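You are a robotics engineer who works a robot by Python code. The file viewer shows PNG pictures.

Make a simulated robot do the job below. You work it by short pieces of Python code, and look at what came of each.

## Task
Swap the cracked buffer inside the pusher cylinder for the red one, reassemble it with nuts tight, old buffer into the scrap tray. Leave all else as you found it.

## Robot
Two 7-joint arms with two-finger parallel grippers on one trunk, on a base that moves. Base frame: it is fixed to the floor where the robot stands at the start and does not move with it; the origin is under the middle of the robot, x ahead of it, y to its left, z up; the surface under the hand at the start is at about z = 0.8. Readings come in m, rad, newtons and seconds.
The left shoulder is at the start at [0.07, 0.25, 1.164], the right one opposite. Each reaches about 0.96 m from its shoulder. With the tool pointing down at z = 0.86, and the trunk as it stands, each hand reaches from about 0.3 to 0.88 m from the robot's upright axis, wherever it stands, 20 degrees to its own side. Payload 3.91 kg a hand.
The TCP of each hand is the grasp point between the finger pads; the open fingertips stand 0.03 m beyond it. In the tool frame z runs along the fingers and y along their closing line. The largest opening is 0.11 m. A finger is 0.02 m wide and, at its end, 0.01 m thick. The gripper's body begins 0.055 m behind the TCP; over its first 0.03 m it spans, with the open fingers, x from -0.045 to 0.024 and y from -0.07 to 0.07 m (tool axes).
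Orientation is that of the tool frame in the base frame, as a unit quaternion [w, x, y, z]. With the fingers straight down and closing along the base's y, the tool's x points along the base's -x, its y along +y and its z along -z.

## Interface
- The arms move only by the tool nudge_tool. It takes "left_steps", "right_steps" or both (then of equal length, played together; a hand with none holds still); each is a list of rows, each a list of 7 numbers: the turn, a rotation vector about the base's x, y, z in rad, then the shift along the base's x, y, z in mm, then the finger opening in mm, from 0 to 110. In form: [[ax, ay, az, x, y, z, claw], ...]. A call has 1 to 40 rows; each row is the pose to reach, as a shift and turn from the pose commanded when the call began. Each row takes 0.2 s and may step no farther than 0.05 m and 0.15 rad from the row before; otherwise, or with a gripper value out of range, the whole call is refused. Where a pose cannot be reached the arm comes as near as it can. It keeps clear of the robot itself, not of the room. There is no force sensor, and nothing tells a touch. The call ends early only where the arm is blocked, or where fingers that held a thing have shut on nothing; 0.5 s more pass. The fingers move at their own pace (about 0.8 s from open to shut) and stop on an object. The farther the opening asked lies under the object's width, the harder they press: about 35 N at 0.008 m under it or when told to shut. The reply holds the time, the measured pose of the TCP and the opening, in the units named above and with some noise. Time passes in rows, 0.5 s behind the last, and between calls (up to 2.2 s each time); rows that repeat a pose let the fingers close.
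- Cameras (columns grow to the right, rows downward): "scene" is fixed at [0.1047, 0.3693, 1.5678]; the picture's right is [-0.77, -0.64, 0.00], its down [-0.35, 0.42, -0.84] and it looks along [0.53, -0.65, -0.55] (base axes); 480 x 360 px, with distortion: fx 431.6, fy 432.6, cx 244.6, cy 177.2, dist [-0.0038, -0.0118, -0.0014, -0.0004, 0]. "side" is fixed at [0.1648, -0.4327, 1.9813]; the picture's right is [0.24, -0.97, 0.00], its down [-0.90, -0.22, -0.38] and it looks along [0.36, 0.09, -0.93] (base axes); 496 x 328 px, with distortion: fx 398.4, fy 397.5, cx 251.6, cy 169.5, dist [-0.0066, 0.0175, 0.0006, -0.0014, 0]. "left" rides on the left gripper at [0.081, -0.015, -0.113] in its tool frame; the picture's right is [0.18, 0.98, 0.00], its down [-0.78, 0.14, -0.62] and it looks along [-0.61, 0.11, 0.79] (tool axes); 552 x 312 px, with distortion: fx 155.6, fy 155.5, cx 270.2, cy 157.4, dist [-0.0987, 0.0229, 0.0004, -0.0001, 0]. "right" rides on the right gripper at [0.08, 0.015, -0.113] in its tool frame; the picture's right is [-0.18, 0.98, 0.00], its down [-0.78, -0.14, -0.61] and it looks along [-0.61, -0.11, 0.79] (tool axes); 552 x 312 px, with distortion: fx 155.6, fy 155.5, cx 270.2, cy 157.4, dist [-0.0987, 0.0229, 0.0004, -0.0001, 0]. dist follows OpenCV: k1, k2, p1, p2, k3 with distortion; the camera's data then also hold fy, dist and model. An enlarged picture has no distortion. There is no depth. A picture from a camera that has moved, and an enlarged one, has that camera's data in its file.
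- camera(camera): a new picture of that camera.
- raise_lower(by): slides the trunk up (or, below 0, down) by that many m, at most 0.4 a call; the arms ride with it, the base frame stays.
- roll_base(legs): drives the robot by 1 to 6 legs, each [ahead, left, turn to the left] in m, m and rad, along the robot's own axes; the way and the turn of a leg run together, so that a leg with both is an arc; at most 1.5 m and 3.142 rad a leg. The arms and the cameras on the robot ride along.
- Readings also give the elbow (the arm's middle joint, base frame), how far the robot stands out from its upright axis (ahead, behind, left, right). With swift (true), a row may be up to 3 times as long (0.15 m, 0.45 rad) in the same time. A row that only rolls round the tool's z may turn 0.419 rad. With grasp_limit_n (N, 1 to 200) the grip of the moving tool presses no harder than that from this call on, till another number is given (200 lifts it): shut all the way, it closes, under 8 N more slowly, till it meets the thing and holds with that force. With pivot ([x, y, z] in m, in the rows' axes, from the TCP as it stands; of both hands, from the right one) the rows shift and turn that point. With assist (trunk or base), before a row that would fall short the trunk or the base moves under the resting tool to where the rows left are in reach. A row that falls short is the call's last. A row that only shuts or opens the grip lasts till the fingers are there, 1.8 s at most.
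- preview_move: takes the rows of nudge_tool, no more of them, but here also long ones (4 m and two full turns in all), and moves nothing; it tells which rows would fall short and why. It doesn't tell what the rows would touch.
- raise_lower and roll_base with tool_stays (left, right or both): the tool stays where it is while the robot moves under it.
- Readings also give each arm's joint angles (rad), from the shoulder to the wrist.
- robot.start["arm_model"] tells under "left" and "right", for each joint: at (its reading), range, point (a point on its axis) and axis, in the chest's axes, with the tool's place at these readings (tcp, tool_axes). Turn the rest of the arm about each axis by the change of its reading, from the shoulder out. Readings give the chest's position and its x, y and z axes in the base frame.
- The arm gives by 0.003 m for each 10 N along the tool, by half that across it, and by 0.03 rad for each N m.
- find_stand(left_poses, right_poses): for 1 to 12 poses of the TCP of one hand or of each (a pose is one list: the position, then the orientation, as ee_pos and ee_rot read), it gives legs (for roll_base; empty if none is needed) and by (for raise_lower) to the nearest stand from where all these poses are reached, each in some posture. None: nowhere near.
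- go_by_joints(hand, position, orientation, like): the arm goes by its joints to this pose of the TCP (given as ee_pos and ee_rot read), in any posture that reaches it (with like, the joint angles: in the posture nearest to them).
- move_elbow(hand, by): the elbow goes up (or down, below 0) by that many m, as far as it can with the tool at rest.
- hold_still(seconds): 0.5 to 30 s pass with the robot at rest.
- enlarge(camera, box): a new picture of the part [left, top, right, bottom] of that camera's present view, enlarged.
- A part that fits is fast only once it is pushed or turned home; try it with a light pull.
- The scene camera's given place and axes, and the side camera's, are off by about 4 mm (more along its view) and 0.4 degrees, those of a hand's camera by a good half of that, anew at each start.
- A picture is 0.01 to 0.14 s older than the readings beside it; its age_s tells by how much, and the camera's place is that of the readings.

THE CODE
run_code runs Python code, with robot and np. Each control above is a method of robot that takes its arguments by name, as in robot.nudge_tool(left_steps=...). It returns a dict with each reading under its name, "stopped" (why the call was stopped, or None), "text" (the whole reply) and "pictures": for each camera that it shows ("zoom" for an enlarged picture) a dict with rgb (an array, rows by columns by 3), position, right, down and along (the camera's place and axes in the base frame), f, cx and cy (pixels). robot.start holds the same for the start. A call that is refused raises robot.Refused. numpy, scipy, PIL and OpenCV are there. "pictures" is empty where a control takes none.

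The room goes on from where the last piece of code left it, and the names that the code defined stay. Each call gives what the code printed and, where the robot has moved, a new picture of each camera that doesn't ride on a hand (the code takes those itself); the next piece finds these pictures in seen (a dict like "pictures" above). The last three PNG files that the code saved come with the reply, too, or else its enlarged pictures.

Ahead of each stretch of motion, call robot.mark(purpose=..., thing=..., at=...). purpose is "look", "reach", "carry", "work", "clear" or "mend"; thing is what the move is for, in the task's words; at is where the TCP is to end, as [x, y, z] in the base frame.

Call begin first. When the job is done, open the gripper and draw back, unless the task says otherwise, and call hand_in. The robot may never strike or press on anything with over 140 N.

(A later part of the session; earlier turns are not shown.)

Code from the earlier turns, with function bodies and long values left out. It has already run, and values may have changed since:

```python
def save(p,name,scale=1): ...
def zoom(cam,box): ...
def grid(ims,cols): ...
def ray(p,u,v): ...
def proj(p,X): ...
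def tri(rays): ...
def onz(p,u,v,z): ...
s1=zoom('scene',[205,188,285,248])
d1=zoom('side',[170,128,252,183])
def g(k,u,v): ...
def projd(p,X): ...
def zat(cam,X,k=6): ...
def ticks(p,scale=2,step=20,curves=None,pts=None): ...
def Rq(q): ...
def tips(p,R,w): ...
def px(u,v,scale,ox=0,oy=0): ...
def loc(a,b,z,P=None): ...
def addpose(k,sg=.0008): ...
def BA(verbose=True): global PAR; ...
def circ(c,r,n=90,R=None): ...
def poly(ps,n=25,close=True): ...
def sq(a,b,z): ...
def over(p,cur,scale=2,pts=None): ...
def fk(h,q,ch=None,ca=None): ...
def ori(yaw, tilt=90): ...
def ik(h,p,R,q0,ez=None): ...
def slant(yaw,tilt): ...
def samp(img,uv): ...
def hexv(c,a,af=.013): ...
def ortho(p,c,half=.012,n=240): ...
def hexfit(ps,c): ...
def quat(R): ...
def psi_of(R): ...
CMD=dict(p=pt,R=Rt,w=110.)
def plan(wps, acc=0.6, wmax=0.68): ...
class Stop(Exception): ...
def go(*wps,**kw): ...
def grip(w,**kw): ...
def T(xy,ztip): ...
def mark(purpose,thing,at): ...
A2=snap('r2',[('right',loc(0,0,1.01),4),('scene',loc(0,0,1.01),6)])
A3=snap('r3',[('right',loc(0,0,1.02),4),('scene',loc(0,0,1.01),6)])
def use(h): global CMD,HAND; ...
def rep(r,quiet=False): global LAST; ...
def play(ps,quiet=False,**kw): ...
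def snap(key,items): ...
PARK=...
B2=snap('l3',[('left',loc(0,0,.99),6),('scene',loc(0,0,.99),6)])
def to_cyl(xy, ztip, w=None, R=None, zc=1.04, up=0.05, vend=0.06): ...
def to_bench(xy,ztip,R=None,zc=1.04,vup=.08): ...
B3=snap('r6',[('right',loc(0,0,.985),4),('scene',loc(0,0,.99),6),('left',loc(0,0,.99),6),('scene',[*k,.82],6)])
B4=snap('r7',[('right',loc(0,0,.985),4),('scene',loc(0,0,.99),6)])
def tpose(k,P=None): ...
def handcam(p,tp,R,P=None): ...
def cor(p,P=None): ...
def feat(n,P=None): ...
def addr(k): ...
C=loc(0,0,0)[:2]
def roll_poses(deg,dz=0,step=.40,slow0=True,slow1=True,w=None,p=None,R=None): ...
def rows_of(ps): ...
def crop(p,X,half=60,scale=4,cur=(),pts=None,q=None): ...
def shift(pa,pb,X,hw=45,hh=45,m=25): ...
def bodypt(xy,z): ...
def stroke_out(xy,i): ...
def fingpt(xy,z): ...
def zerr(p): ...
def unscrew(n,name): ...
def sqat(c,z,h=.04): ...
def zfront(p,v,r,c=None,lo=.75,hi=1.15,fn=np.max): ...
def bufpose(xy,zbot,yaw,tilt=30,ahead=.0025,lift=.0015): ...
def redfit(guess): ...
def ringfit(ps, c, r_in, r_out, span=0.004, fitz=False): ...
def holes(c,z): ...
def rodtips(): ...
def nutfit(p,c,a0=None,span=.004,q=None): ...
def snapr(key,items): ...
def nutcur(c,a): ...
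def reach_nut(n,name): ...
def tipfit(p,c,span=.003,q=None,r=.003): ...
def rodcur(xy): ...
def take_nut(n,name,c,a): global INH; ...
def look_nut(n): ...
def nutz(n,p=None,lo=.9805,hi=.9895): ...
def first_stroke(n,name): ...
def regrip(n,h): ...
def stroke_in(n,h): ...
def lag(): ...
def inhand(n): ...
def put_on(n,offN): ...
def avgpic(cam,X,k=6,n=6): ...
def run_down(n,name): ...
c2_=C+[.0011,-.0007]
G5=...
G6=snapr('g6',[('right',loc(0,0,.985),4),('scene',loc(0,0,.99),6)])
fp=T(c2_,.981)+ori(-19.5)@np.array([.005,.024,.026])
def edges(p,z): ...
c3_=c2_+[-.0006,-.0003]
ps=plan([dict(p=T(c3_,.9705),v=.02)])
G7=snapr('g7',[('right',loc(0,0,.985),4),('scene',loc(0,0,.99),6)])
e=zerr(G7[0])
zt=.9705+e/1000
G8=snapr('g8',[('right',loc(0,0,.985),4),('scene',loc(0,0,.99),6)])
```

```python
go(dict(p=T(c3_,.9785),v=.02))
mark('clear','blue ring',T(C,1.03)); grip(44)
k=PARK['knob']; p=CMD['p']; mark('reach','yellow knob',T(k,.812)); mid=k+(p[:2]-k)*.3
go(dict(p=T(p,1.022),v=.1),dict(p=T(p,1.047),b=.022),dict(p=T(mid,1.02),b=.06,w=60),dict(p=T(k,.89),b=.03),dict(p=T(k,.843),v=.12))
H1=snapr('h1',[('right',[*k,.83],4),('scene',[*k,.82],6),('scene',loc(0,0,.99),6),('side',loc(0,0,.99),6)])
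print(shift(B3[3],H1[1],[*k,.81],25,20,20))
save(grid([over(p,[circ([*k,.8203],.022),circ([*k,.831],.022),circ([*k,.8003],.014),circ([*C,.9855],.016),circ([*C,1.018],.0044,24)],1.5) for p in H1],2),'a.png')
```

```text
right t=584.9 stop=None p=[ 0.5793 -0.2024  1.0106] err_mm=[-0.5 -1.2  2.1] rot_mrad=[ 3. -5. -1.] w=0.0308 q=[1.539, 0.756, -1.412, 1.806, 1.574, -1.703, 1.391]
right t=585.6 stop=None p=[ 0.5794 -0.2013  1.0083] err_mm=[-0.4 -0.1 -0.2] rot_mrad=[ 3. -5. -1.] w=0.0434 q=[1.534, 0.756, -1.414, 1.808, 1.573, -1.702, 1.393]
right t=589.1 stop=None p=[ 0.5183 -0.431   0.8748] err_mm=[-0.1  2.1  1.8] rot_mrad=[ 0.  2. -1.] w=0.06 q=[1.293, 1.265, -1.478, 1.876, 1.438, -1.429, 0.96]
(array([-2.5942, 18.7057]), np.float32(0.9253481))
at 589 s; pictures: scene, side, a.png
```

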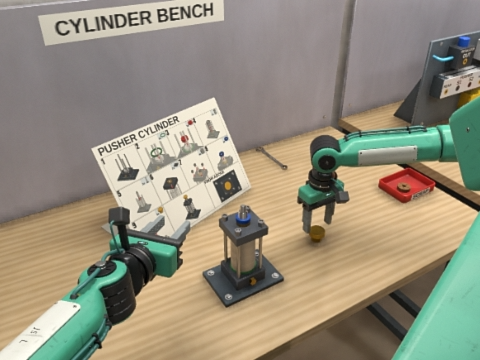

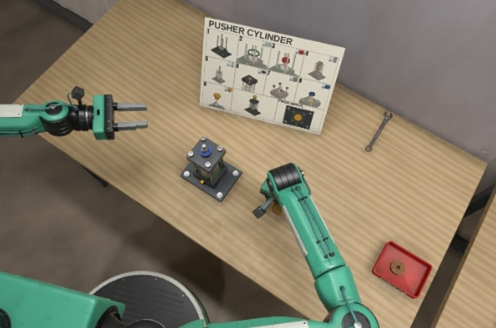

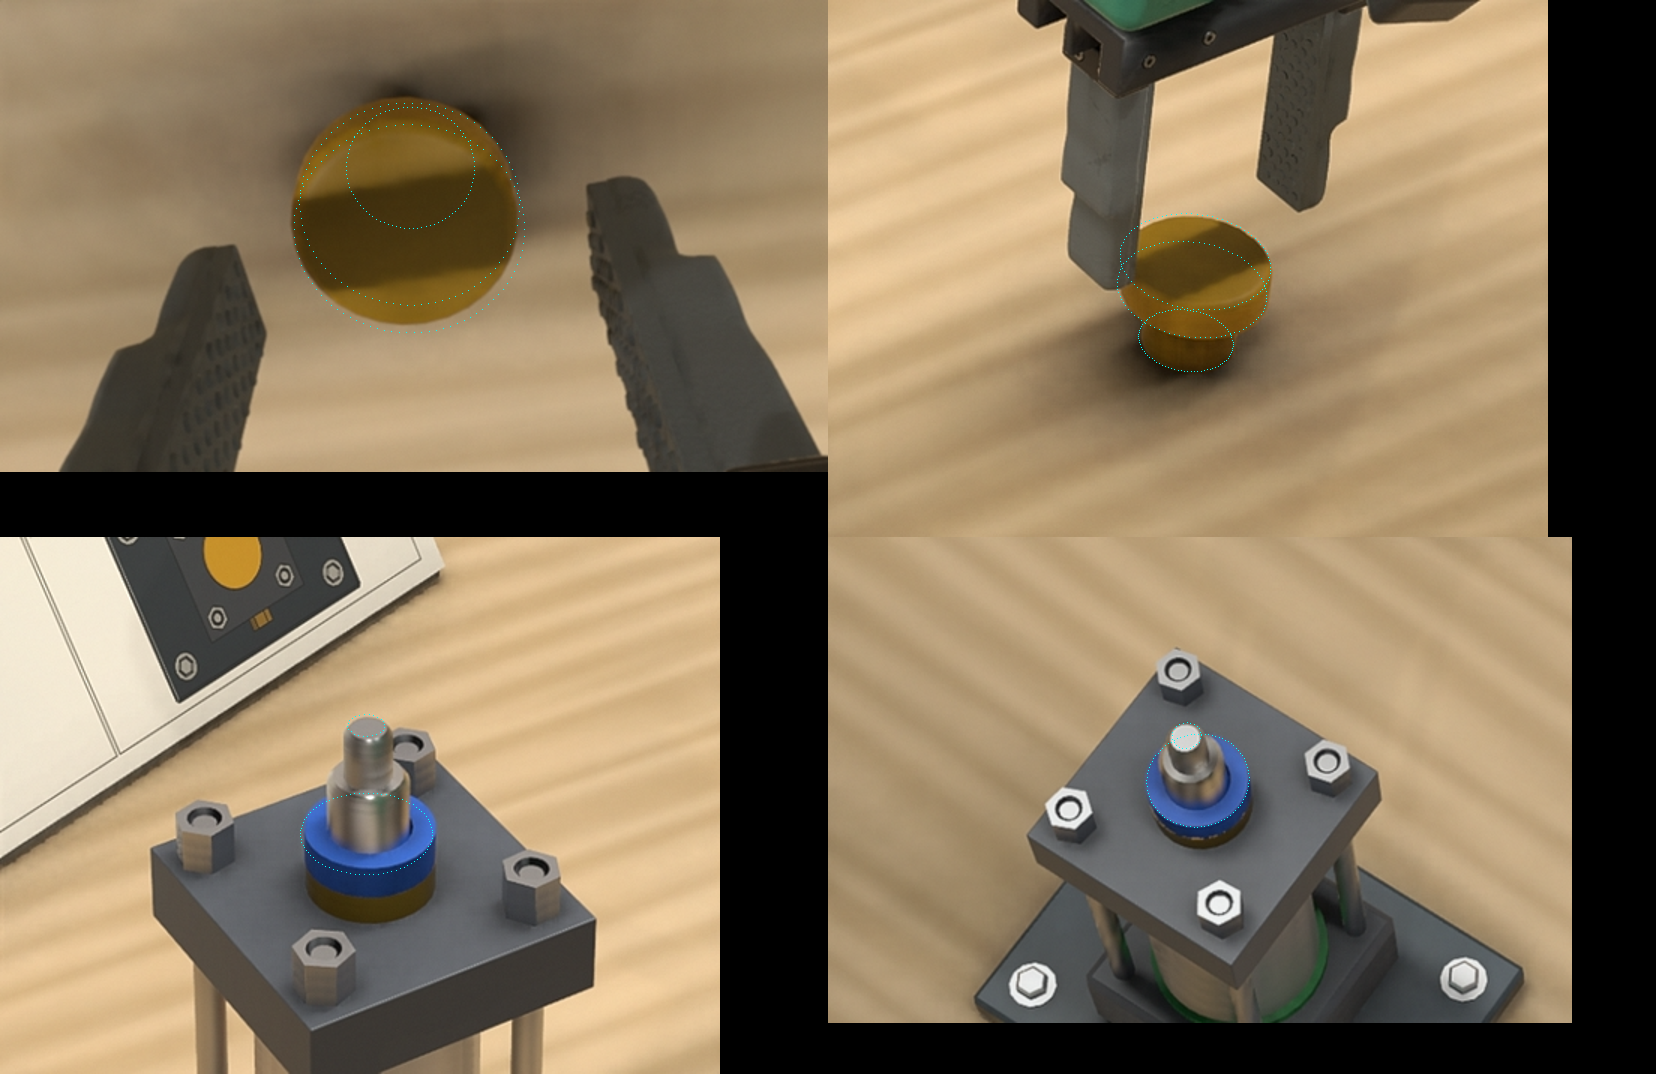

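```python
k2=k+[-.0005,-.0015]
go(dict(p=T(k2,.8115),v=.06)); grip(0); assert .04<LAST['right_gripper_width']<.045
H2=snapr('h2',[('right',[*k,.83],4)]); KH=tpose('h2')[0][2]-.03-.8003; print(KH)
mark('carry','yellow knob',T(C,1.016))
to_cyl(C,1.0225+KH,zc=1.05,vend=.035)
def knobcur(c,zb): return [circ([*c,zb],.014),circ([*c,zb+.02],.022),circ([*c,zb+.031],.0215)]
def look_knob():
    S=snapr('h3',[('right',loc(0,0,1.03),4),('scene',loc(0,0,1.01),6),('side',loc(0,0,1.01),6),('left',loc(0,0,1.01),6)]); zb=tpose('h3')[0][2]-.03-KH; print('knob bottom',zb)
    save(grid([crop(p,[*C,1.02],120,3.2,cur=knobcur(C,zb)+[circ([*C,1.0],.01,40)]) for p in S],2),'a.png'); return S
H3=look_knob()
```

```text
right t=590.4 stop=None p=[ 0.517  -0.4336  0.8414] err_mm=[-0.9  1.  -0.1] rot_mrad=[ 0.  2. -1.] w=0.06 q=[1.26, 1.253, -1.525, 1.85, 1.407, -1.356, 0.955]
right t=591.6 stop=None p=[ 0.5171 -0.4337  0.8413] err_mm=[-0.8  0.9 -0.2] rot_mrad=[ 3.  4. -3.] w=0.0418 q=[1.26, 1.253, -1.524, 1.847, 1.41, -1.358, 0.951]
0.011435864099643256
right t=595.7 stop=None p=[ 0.5789 -0.1987  1.0635] err_mm=[-0.4  1.5 -0.4] rot_mrad=[ 3.  4. -3.] w=0.0418 q=[1.665, 0.742, -1.443, 1.78, 1.681, -1.74, 1.395]
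knob bottom 1.021717176811296
at 596 s; pictures: scene, side, a.png
```

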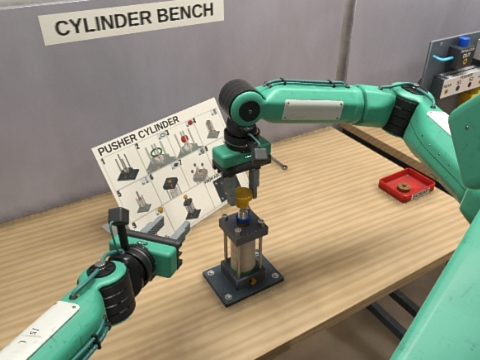

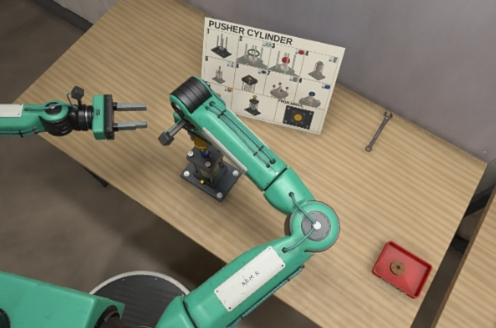

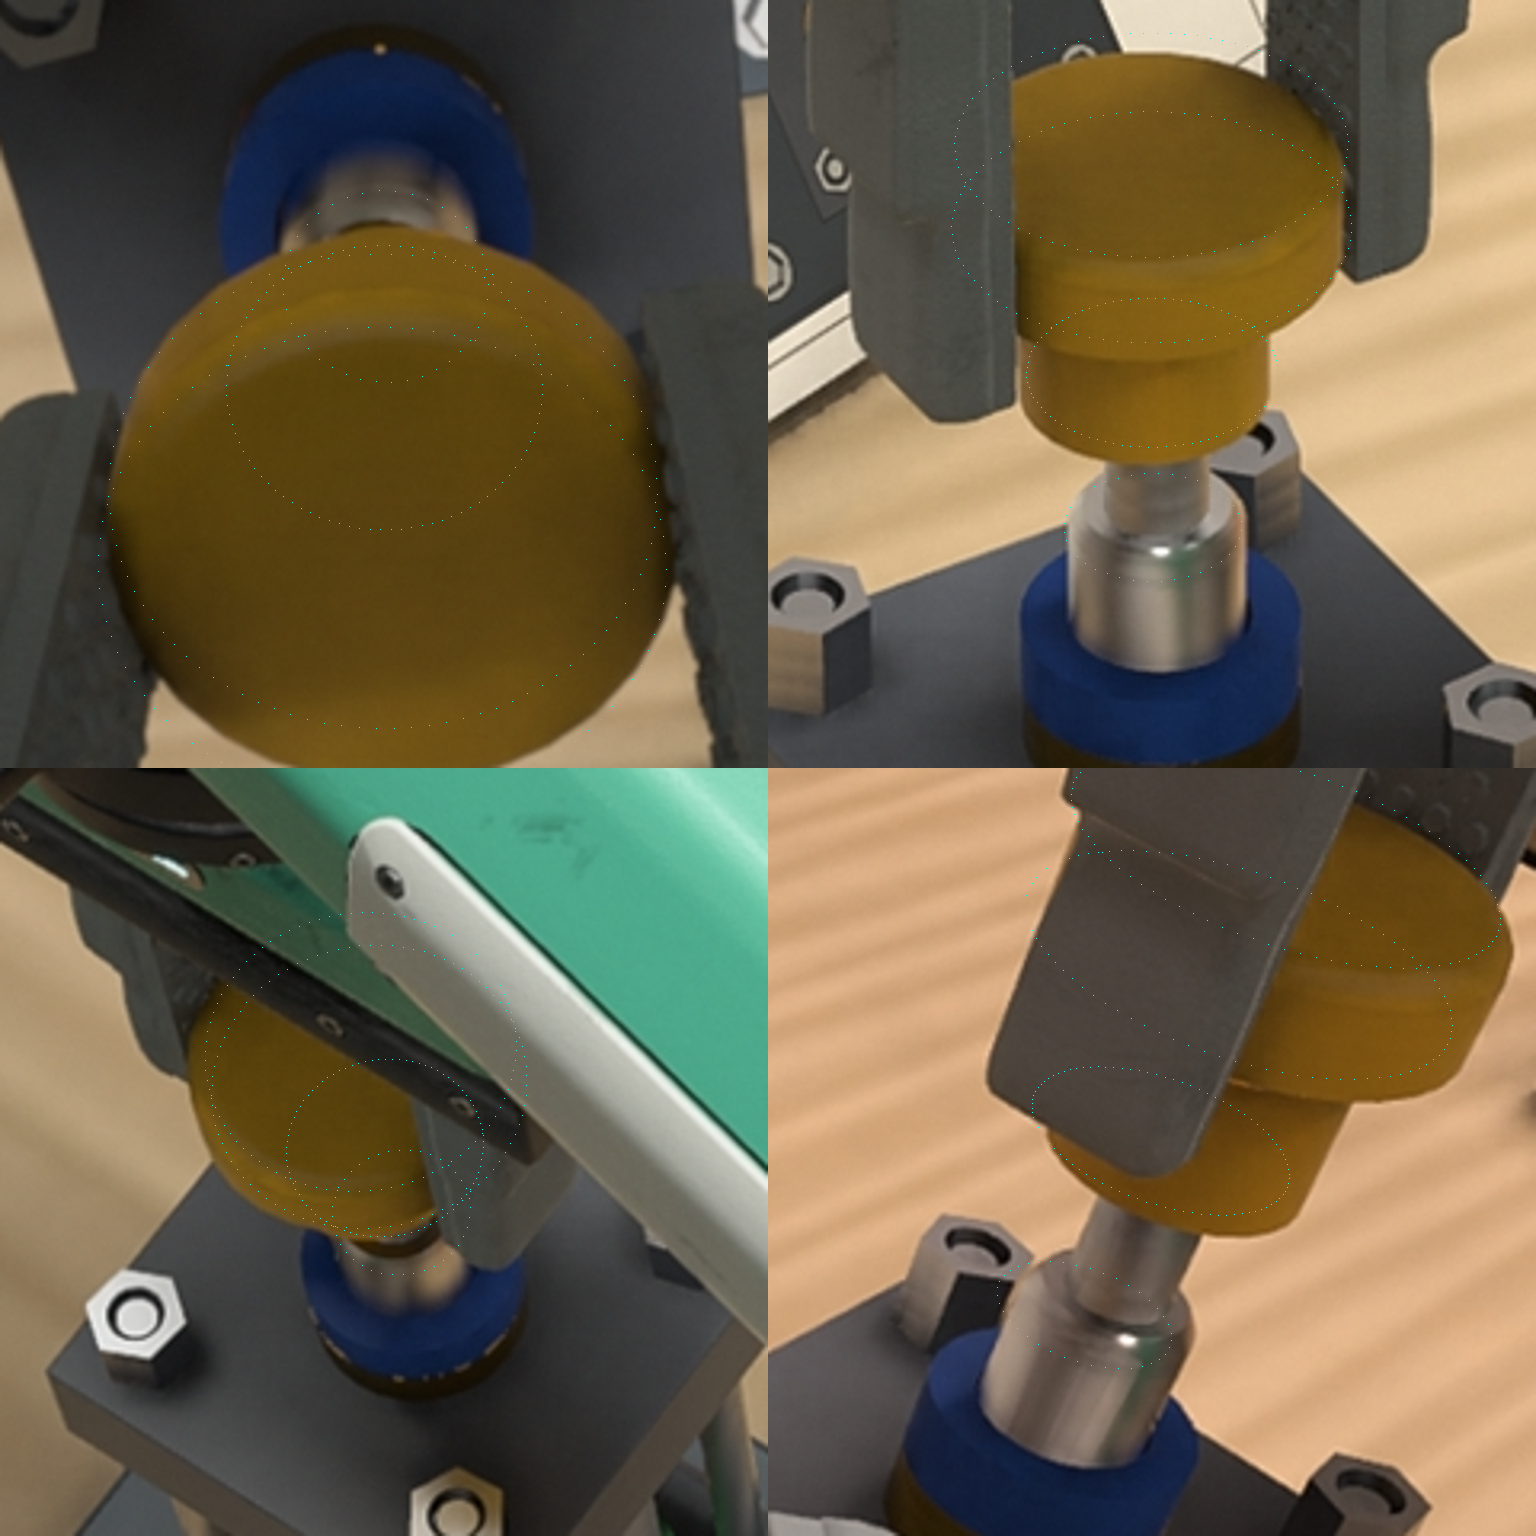

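```python
go(dict(p=CMD['p']+[.0003,-.0021,-.001],v=.015)); H3=look_knob()
```

```text
right t=596.3 stop=None p=[ 0.58   -0.2024  1.0634] err_mm=[ 0.4 -0.1  0.5] rot_mrad=[ 3.  4. -5.] w=0.0418 q=[1.665, 0.747, -1.442, 1.777, 1.681, -1.742, 1.388]
knob bottom 1.021964712592459
at 596 s; pictures: scene, side, a.png
```

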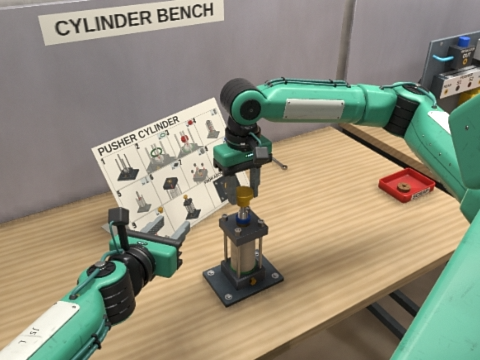

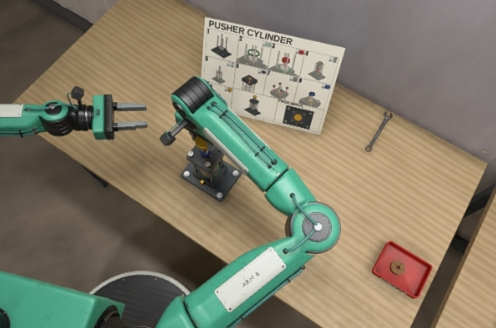

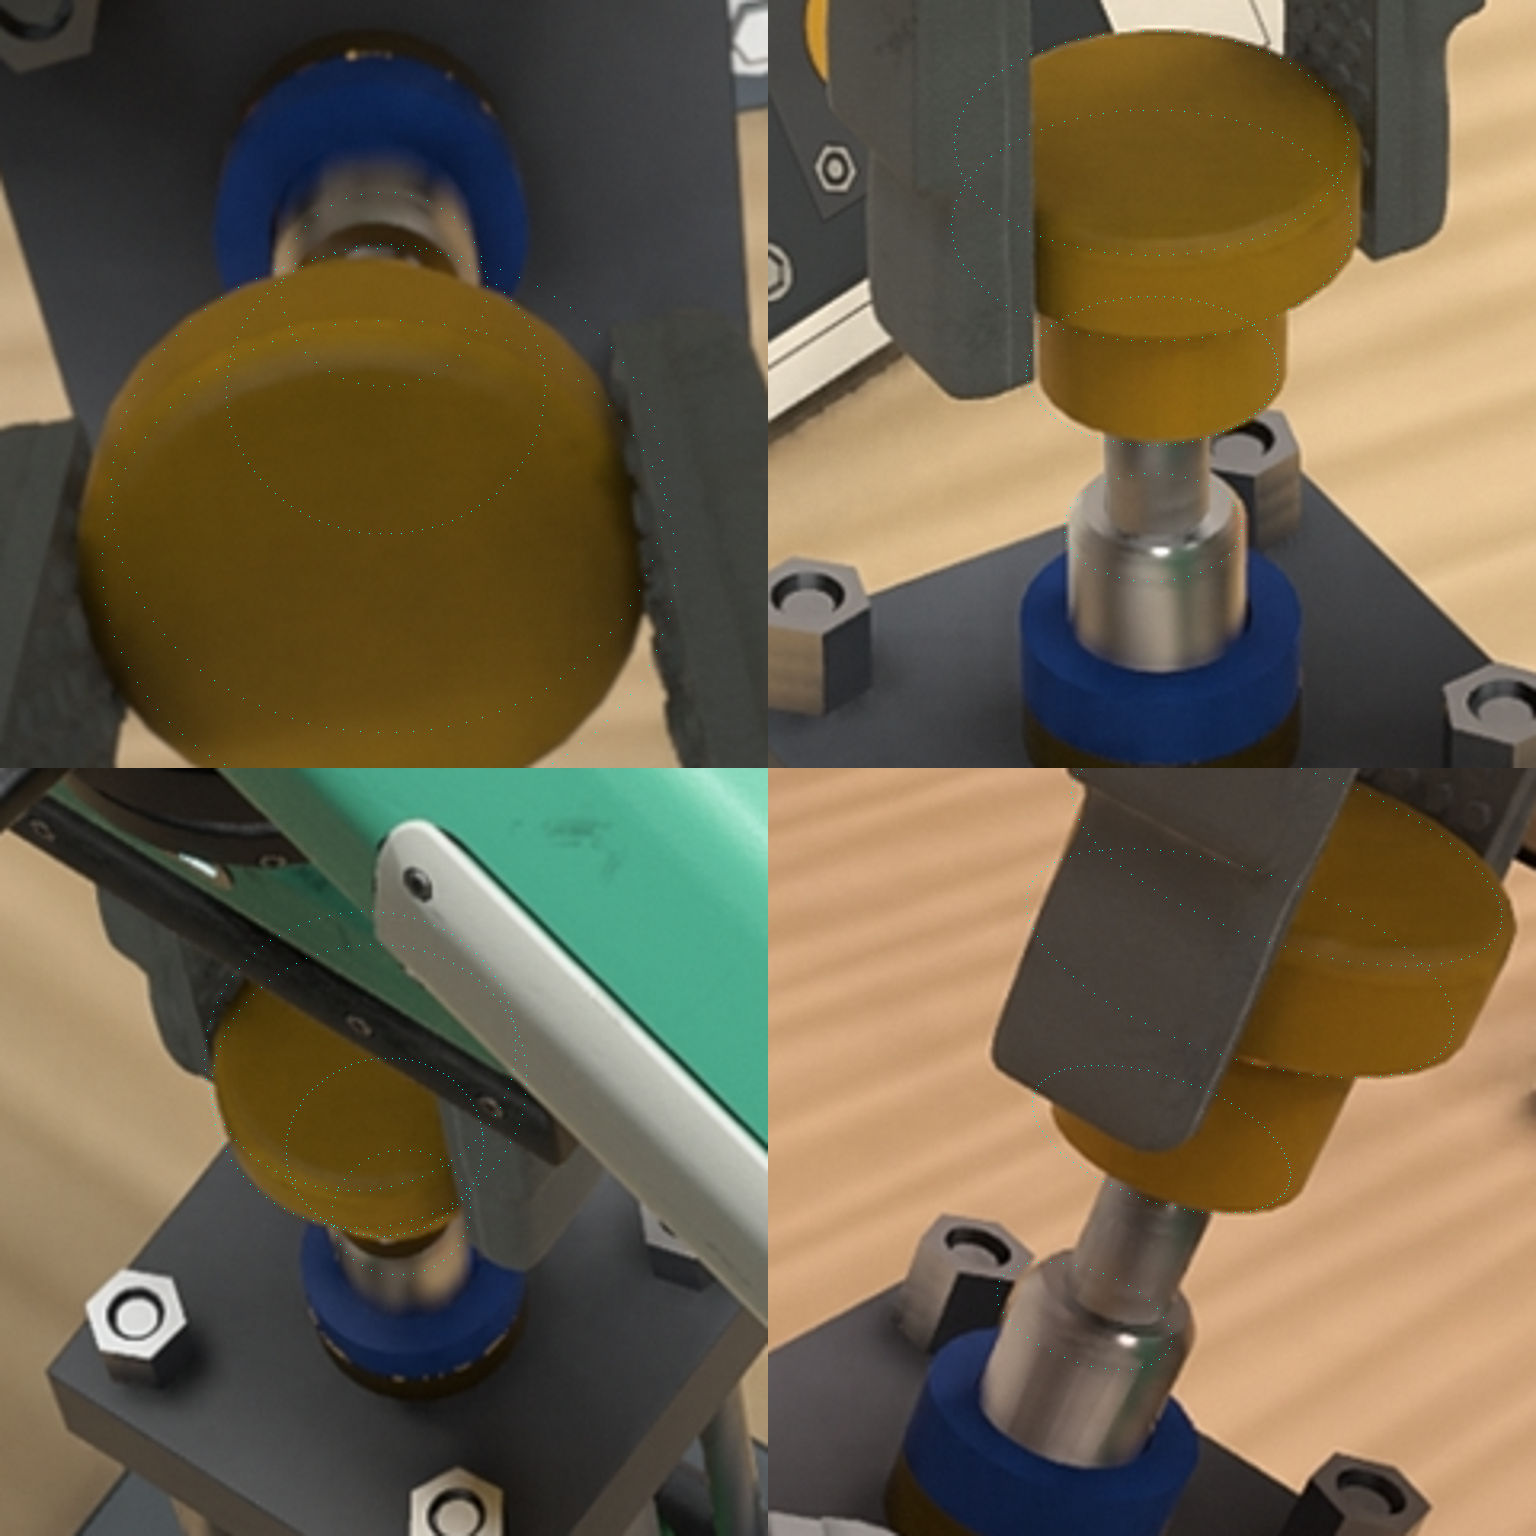

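```python
S=look_knob(); print(zerr(S[0]))
```

```text
knob bottom 1.021964712592459
0.6568574529408622
at 596 s; pictures: a.png
```

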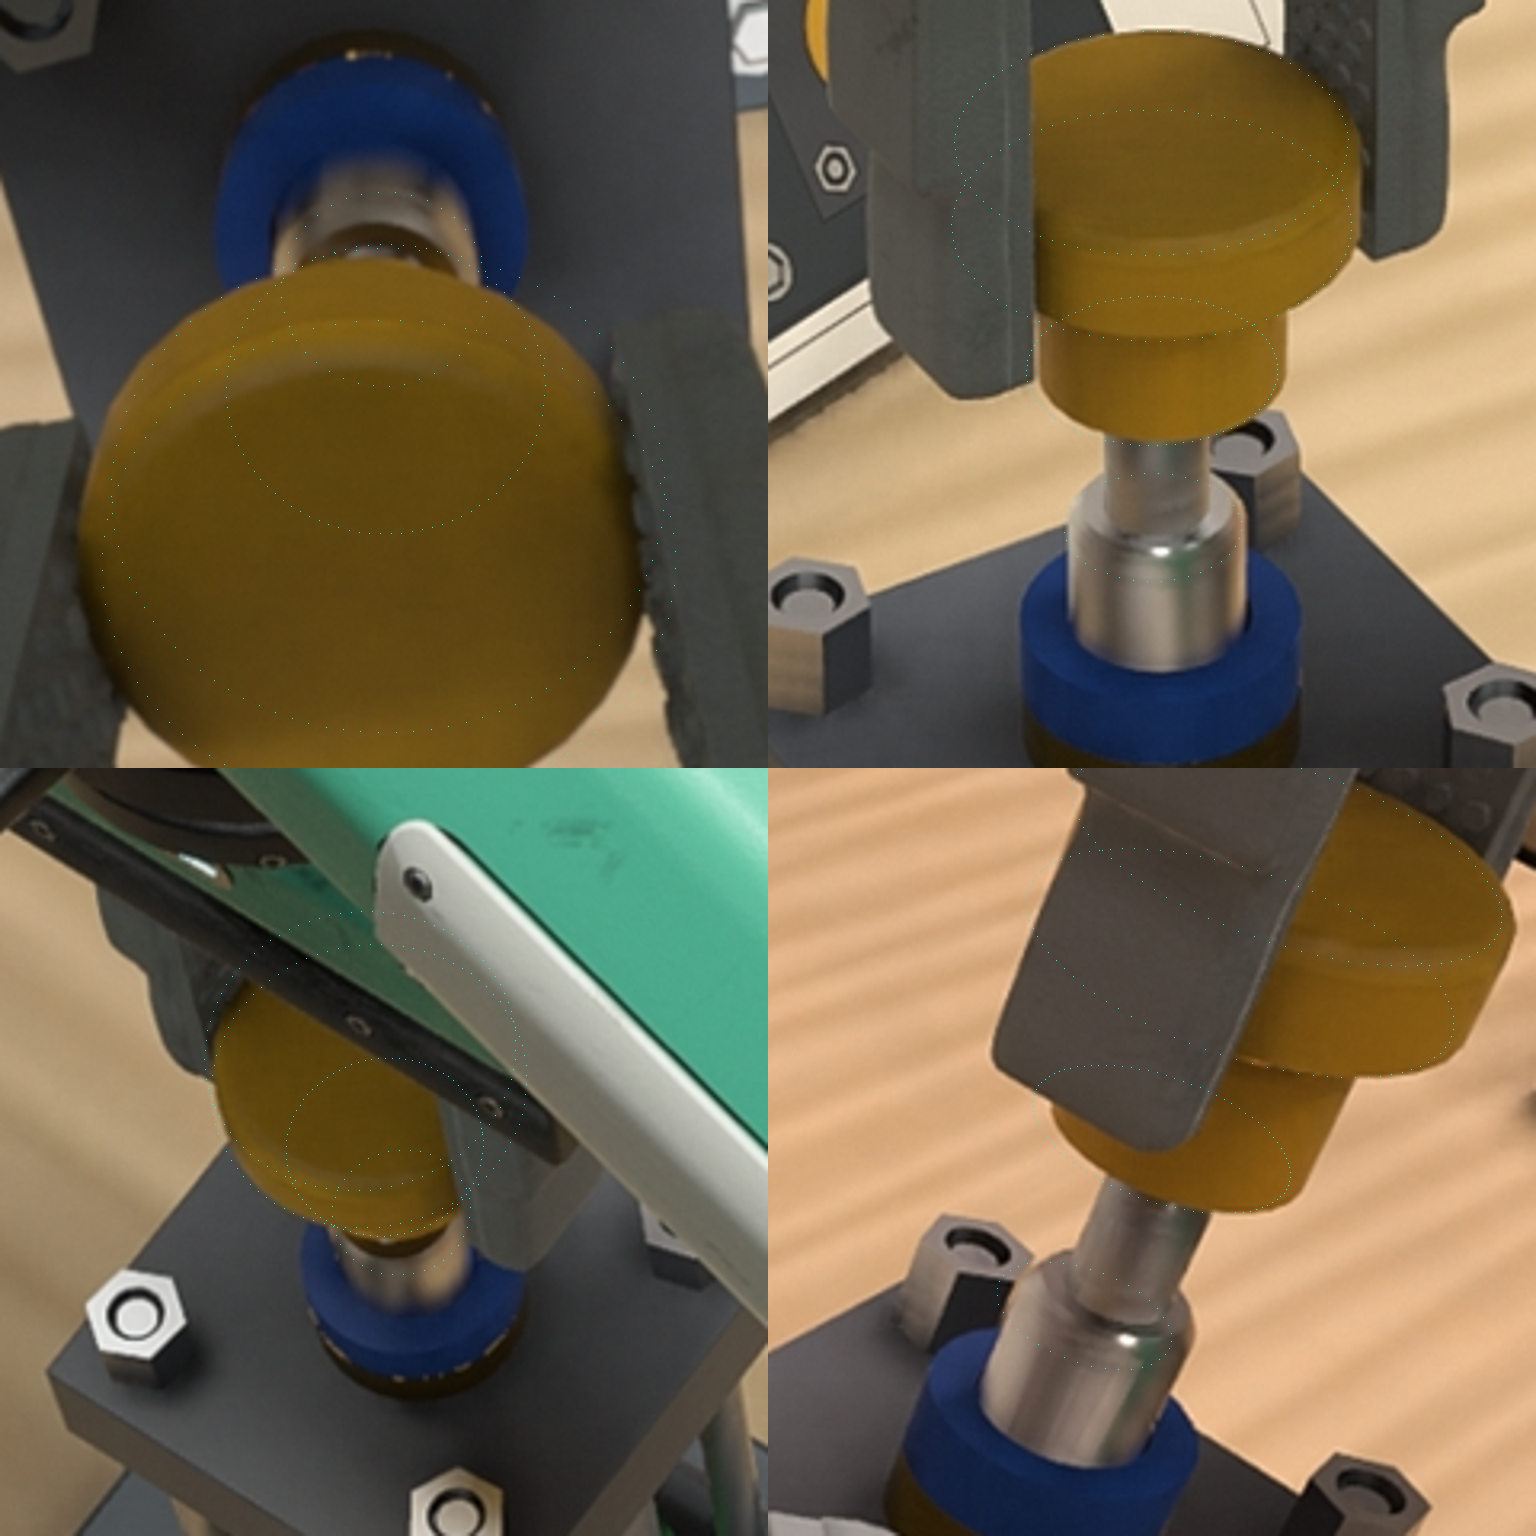

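```python
kxy=CMD['p'][:2]+np.array([0.0001,0.0006])
mark('carry','yellow knob onto the piston rod',T(kxy,1.022))
go(dict(p=T(kxy,1.0305),v=.02,b=.001),dict(p=T(kxy,1.022),v=.02))
S=look_knob(); print(zerr(S[0]))
```

```text
right t=597.3 stop=None p=[ 0.579  -0.2012  1.0519] err_mm=[-0.7  0.5 -0.1] rot_mrad=[ 3.  4. -3.] w=0.0418 q=[1.646, 0.749, -1.447, 1.787, 1.665, -1.726, 1.391]
knob bottom 1.0106335837863651
0.2927215525840854
at 597 s; pictures: scene, side, a.png
```

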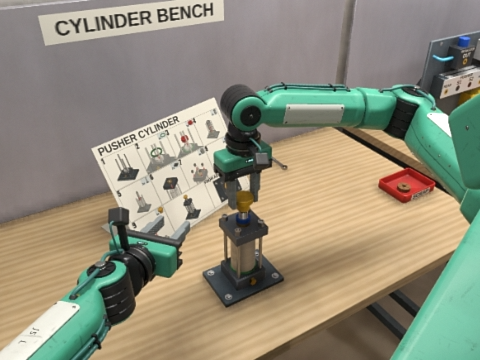

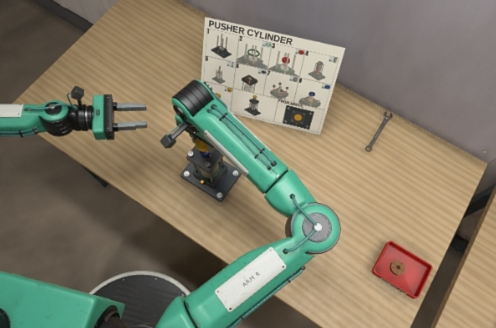

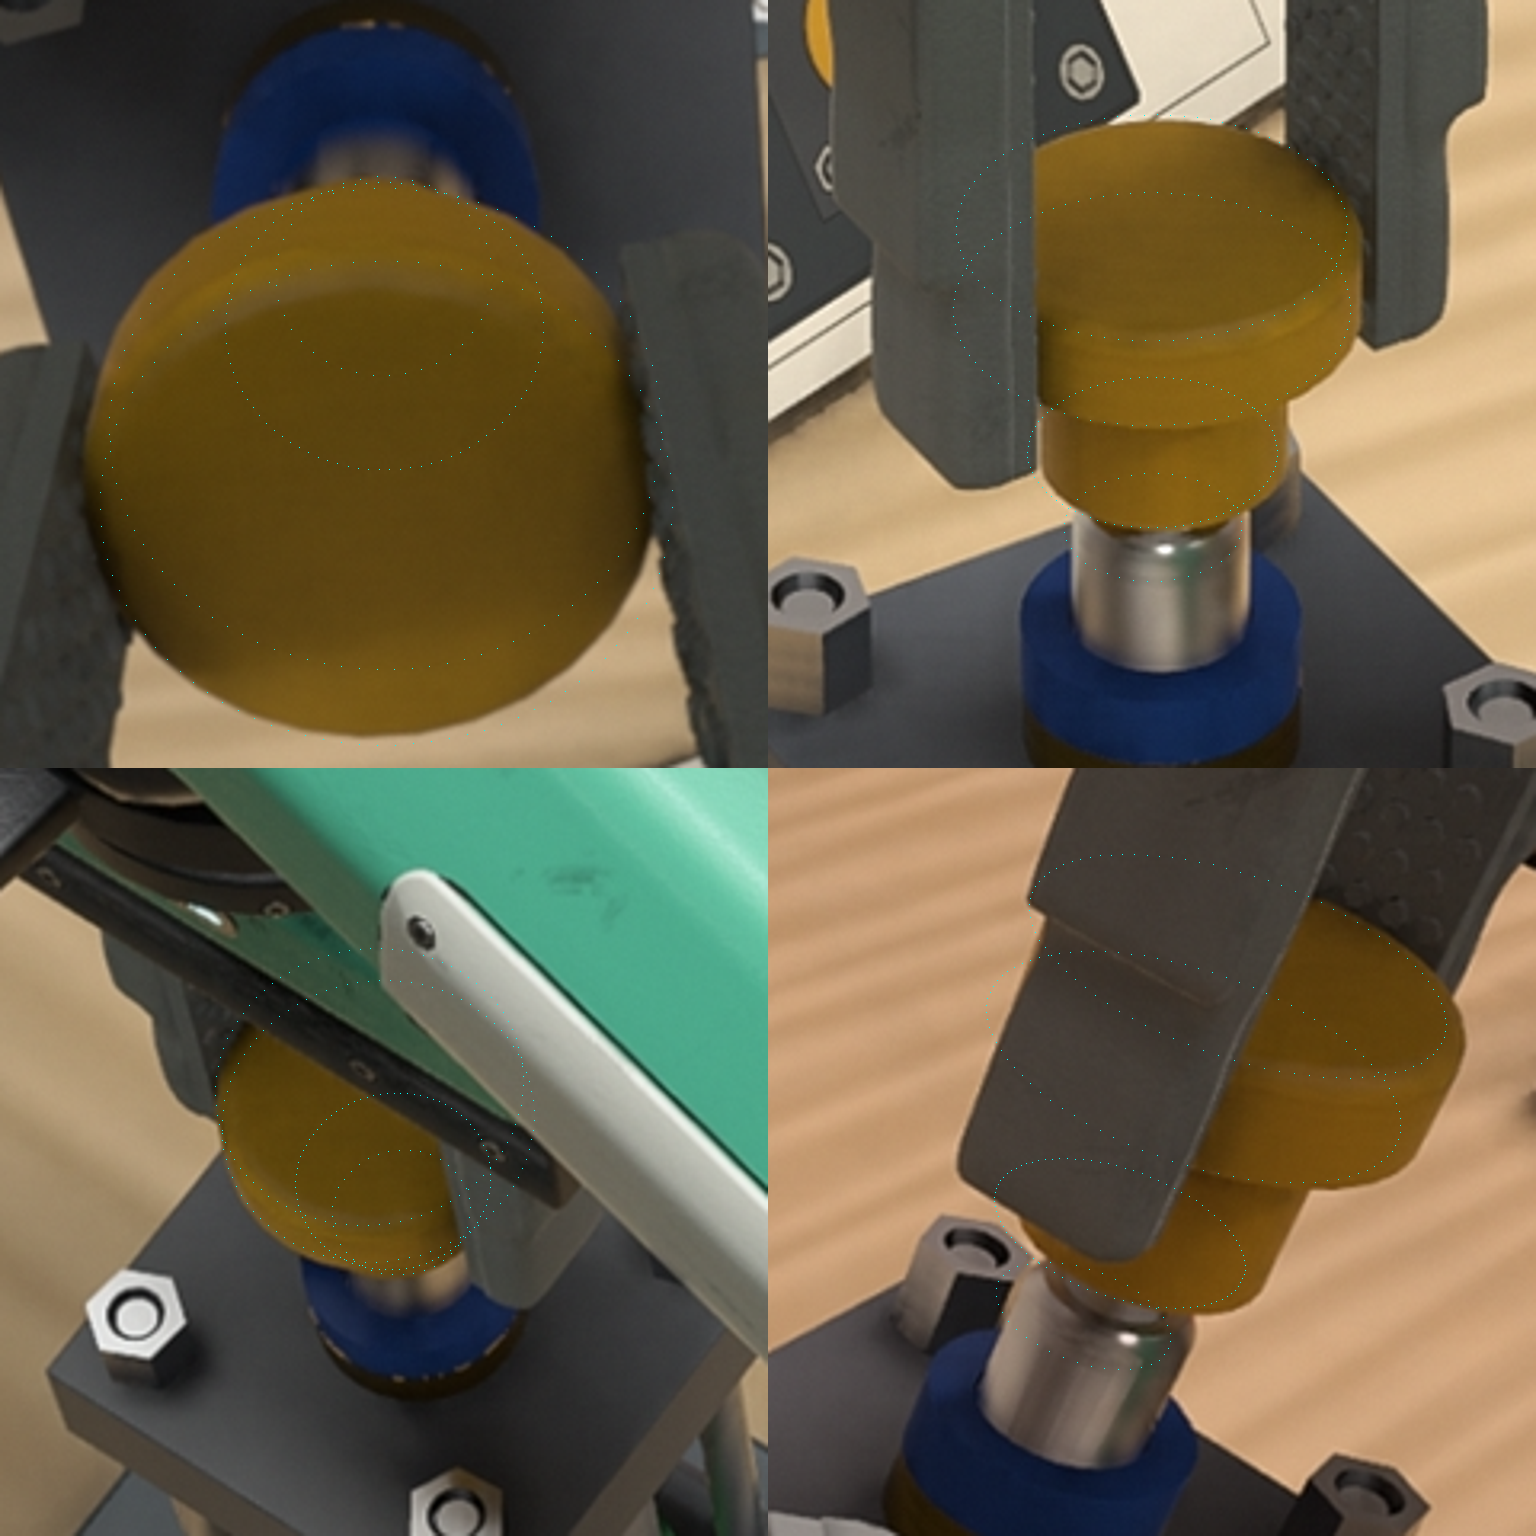

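```python
mark('work','press the yellow knob home on the piston rod',T(kxy,1.007))
go(dict(p=T(kxy,1.007),v=.02))
S=look_knob(); print(zerr(S[0])); Spress=S
```

```text
right t=598.2 stop=None p=[ 0.5794 -0.1994  1.0465] err_mm=[-0.3  2.3  9.5] rot_mrad=[-0. -2. -1.] w=0.0418 q=[1.634, 0.75, -1.45, 1.789, 1.649, -1.716, 1.389]
knob bottom 1.0048619308253024
9.242721552584321
at 598 s; pictures: scene, side, a.png
```

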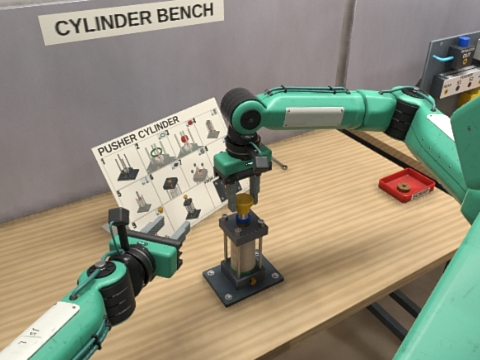

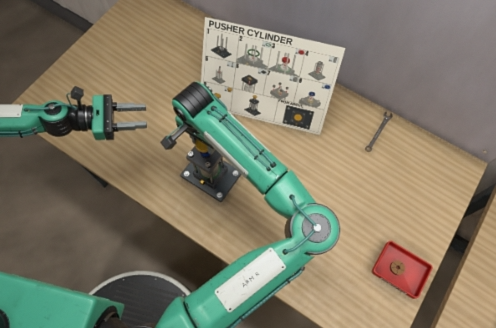

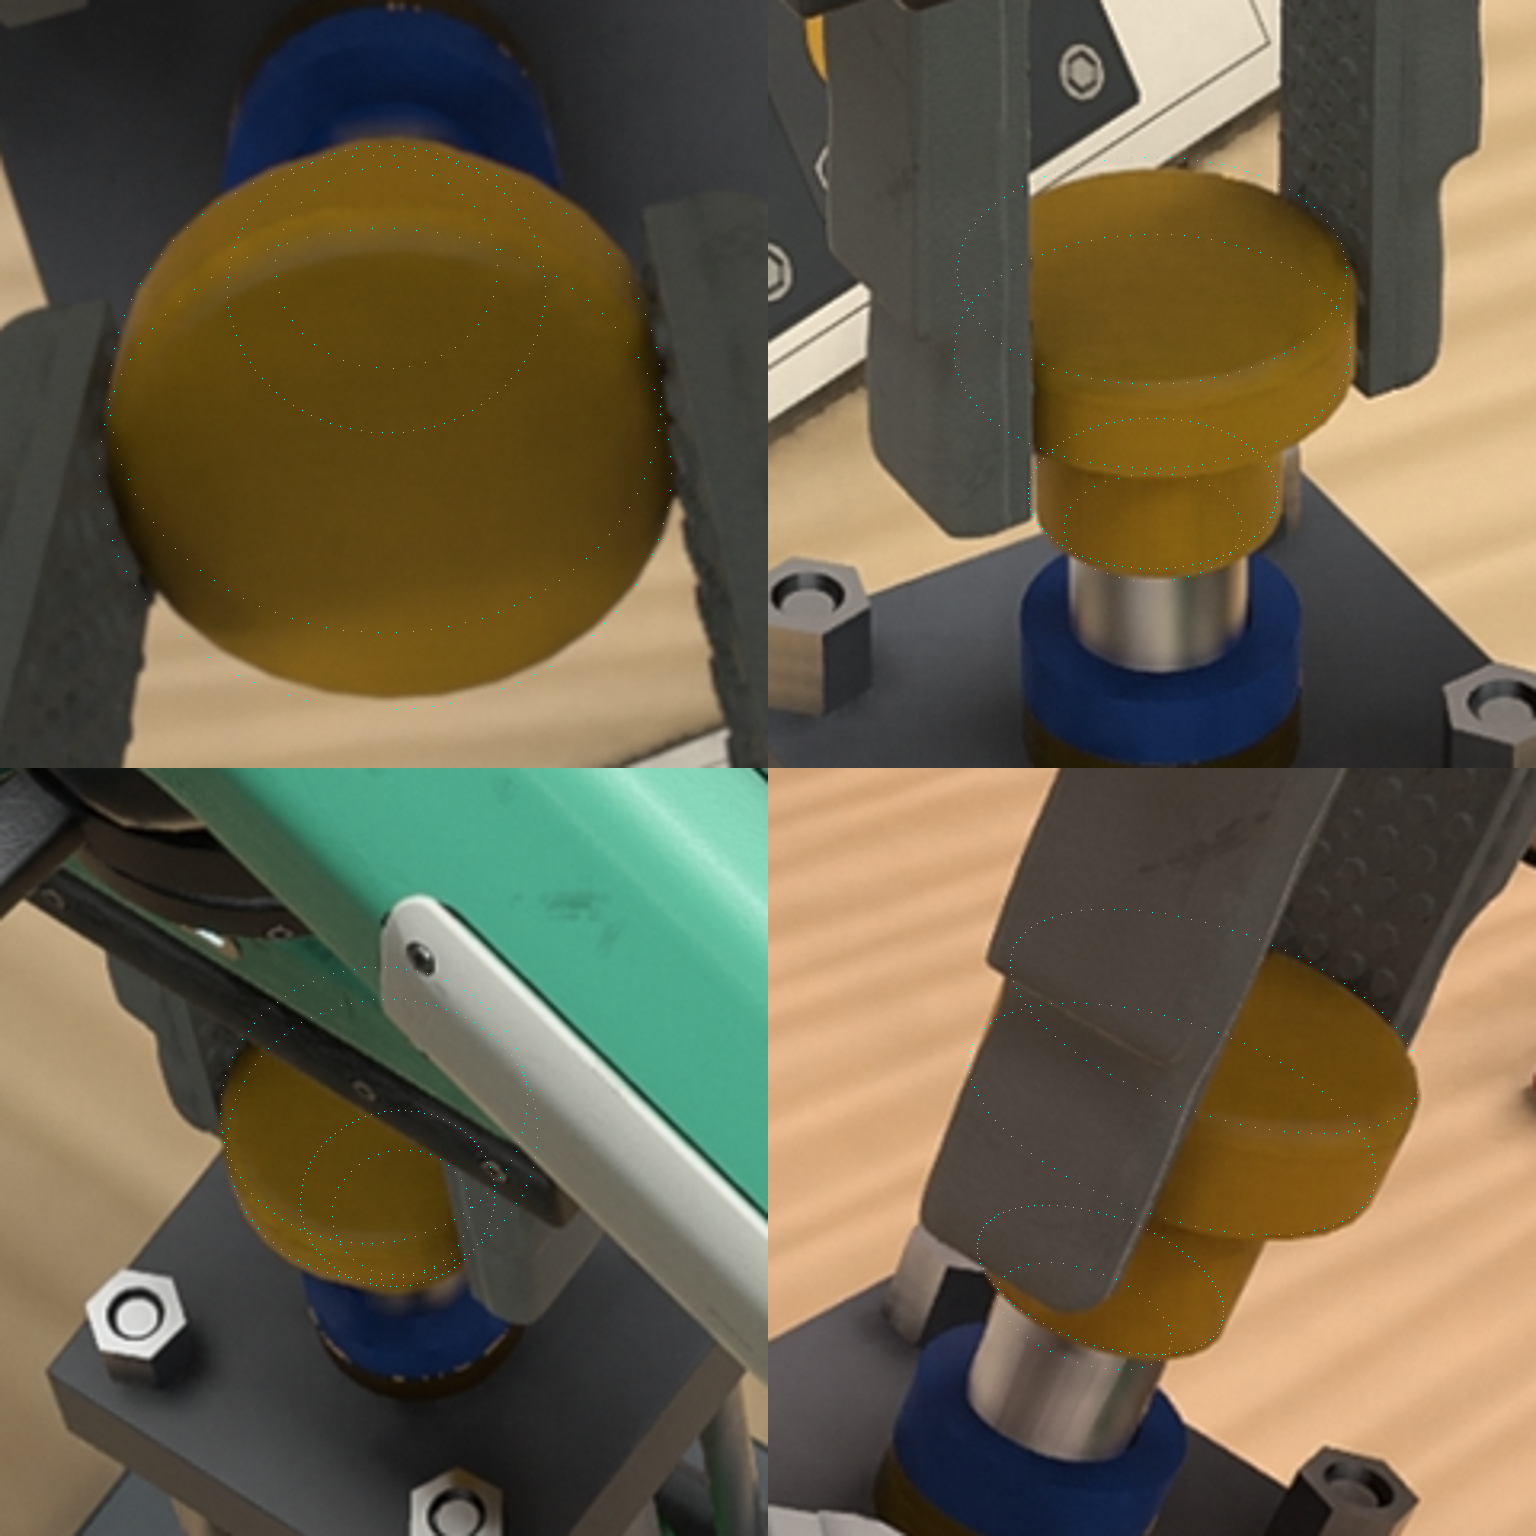

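```python
def desc(x):
    if isinstance(x,(list,tuple)): return [desc(y) for y in x]
    if isinstance(x,dict): return (x.get('cam'),x['rgb'].shape if 'rgb' in x else list(x.keys()), x.get('f'))
    return type(x)
print(desc(s1),desc(d1),desc(A2),desc(A3))
a2=[p for p in A2 if p['cam']=='scene'][0]
now=zat('scene',loc(0,0,1.01),6)
def cr(p,half_m=.04):
    d=np.linalg.norm(np.array(p['position'])-np.array([*C,1.01])); h=half_m/d*p['f']
    return crop(p,[*C,1.01],int(round(h)),384/int(round(h)),cur=knobcur(C,1.004))
ims=[cr(s1),cr(a2),cr(now)]
print([np.array(i).shape for i in ims])
save(grid(ims,2),'a.png')
```

```text
('scene', (358, 480, 3), 2584.2) ('side', (324, 496, 3), 2342.9) [('right', (315, 552, 3), 599.9), ('scene', (358, 480, 3), 2580.7)] [('right', (315, 552, 3), 599.5), ('scene', (358, 480, 3), 2580.7)]
[(768, 768, 3), (768, 768, 3), (768, 768, 3)]
at 598 s; pictures: a.png
```

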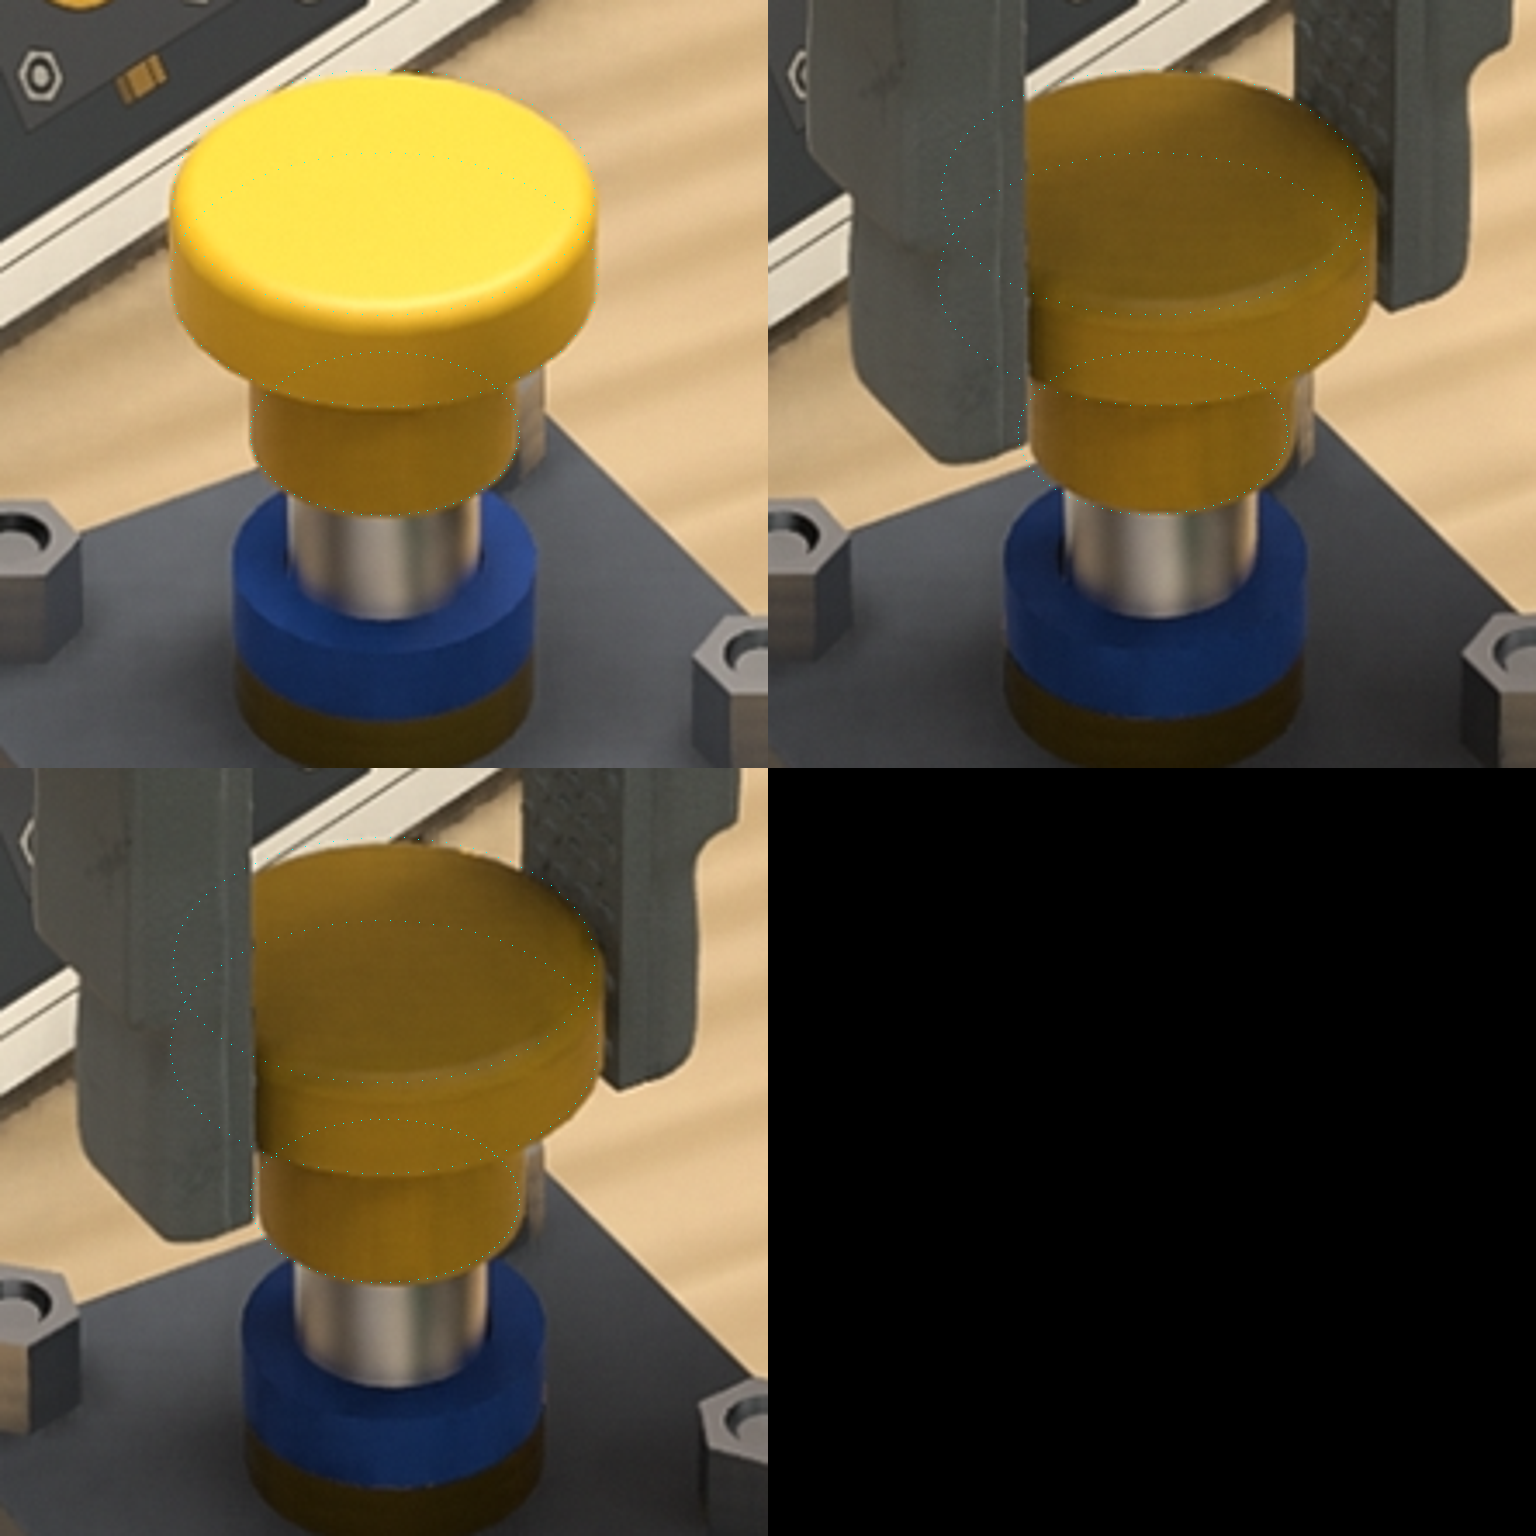

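```python
kxy2=kxy+np.array([0,0.0005])
mark('work','light pull on the yellow knob',T(kxy2,1.0225))
go(dict(p=T(kxy2,1.0225),v=.025))
S=look_knob(); print(zerr(S[0])); Spull=S
```

```text
right t=599.4 stop=None p=[ 0.5802 -0.2011  1.0509] err_mm=[ 0.5  0.1 -1.6] rot_mrad=[-0. -2. -1.] w=0.0418 q=[1.641, 0.75, -1.443, 1.791, 1.656, -1.726, 1.393]
knob bottom 1.0095494046494171
-1.5072784474159384
at 599 s; pictures: scene, side, a.png
```

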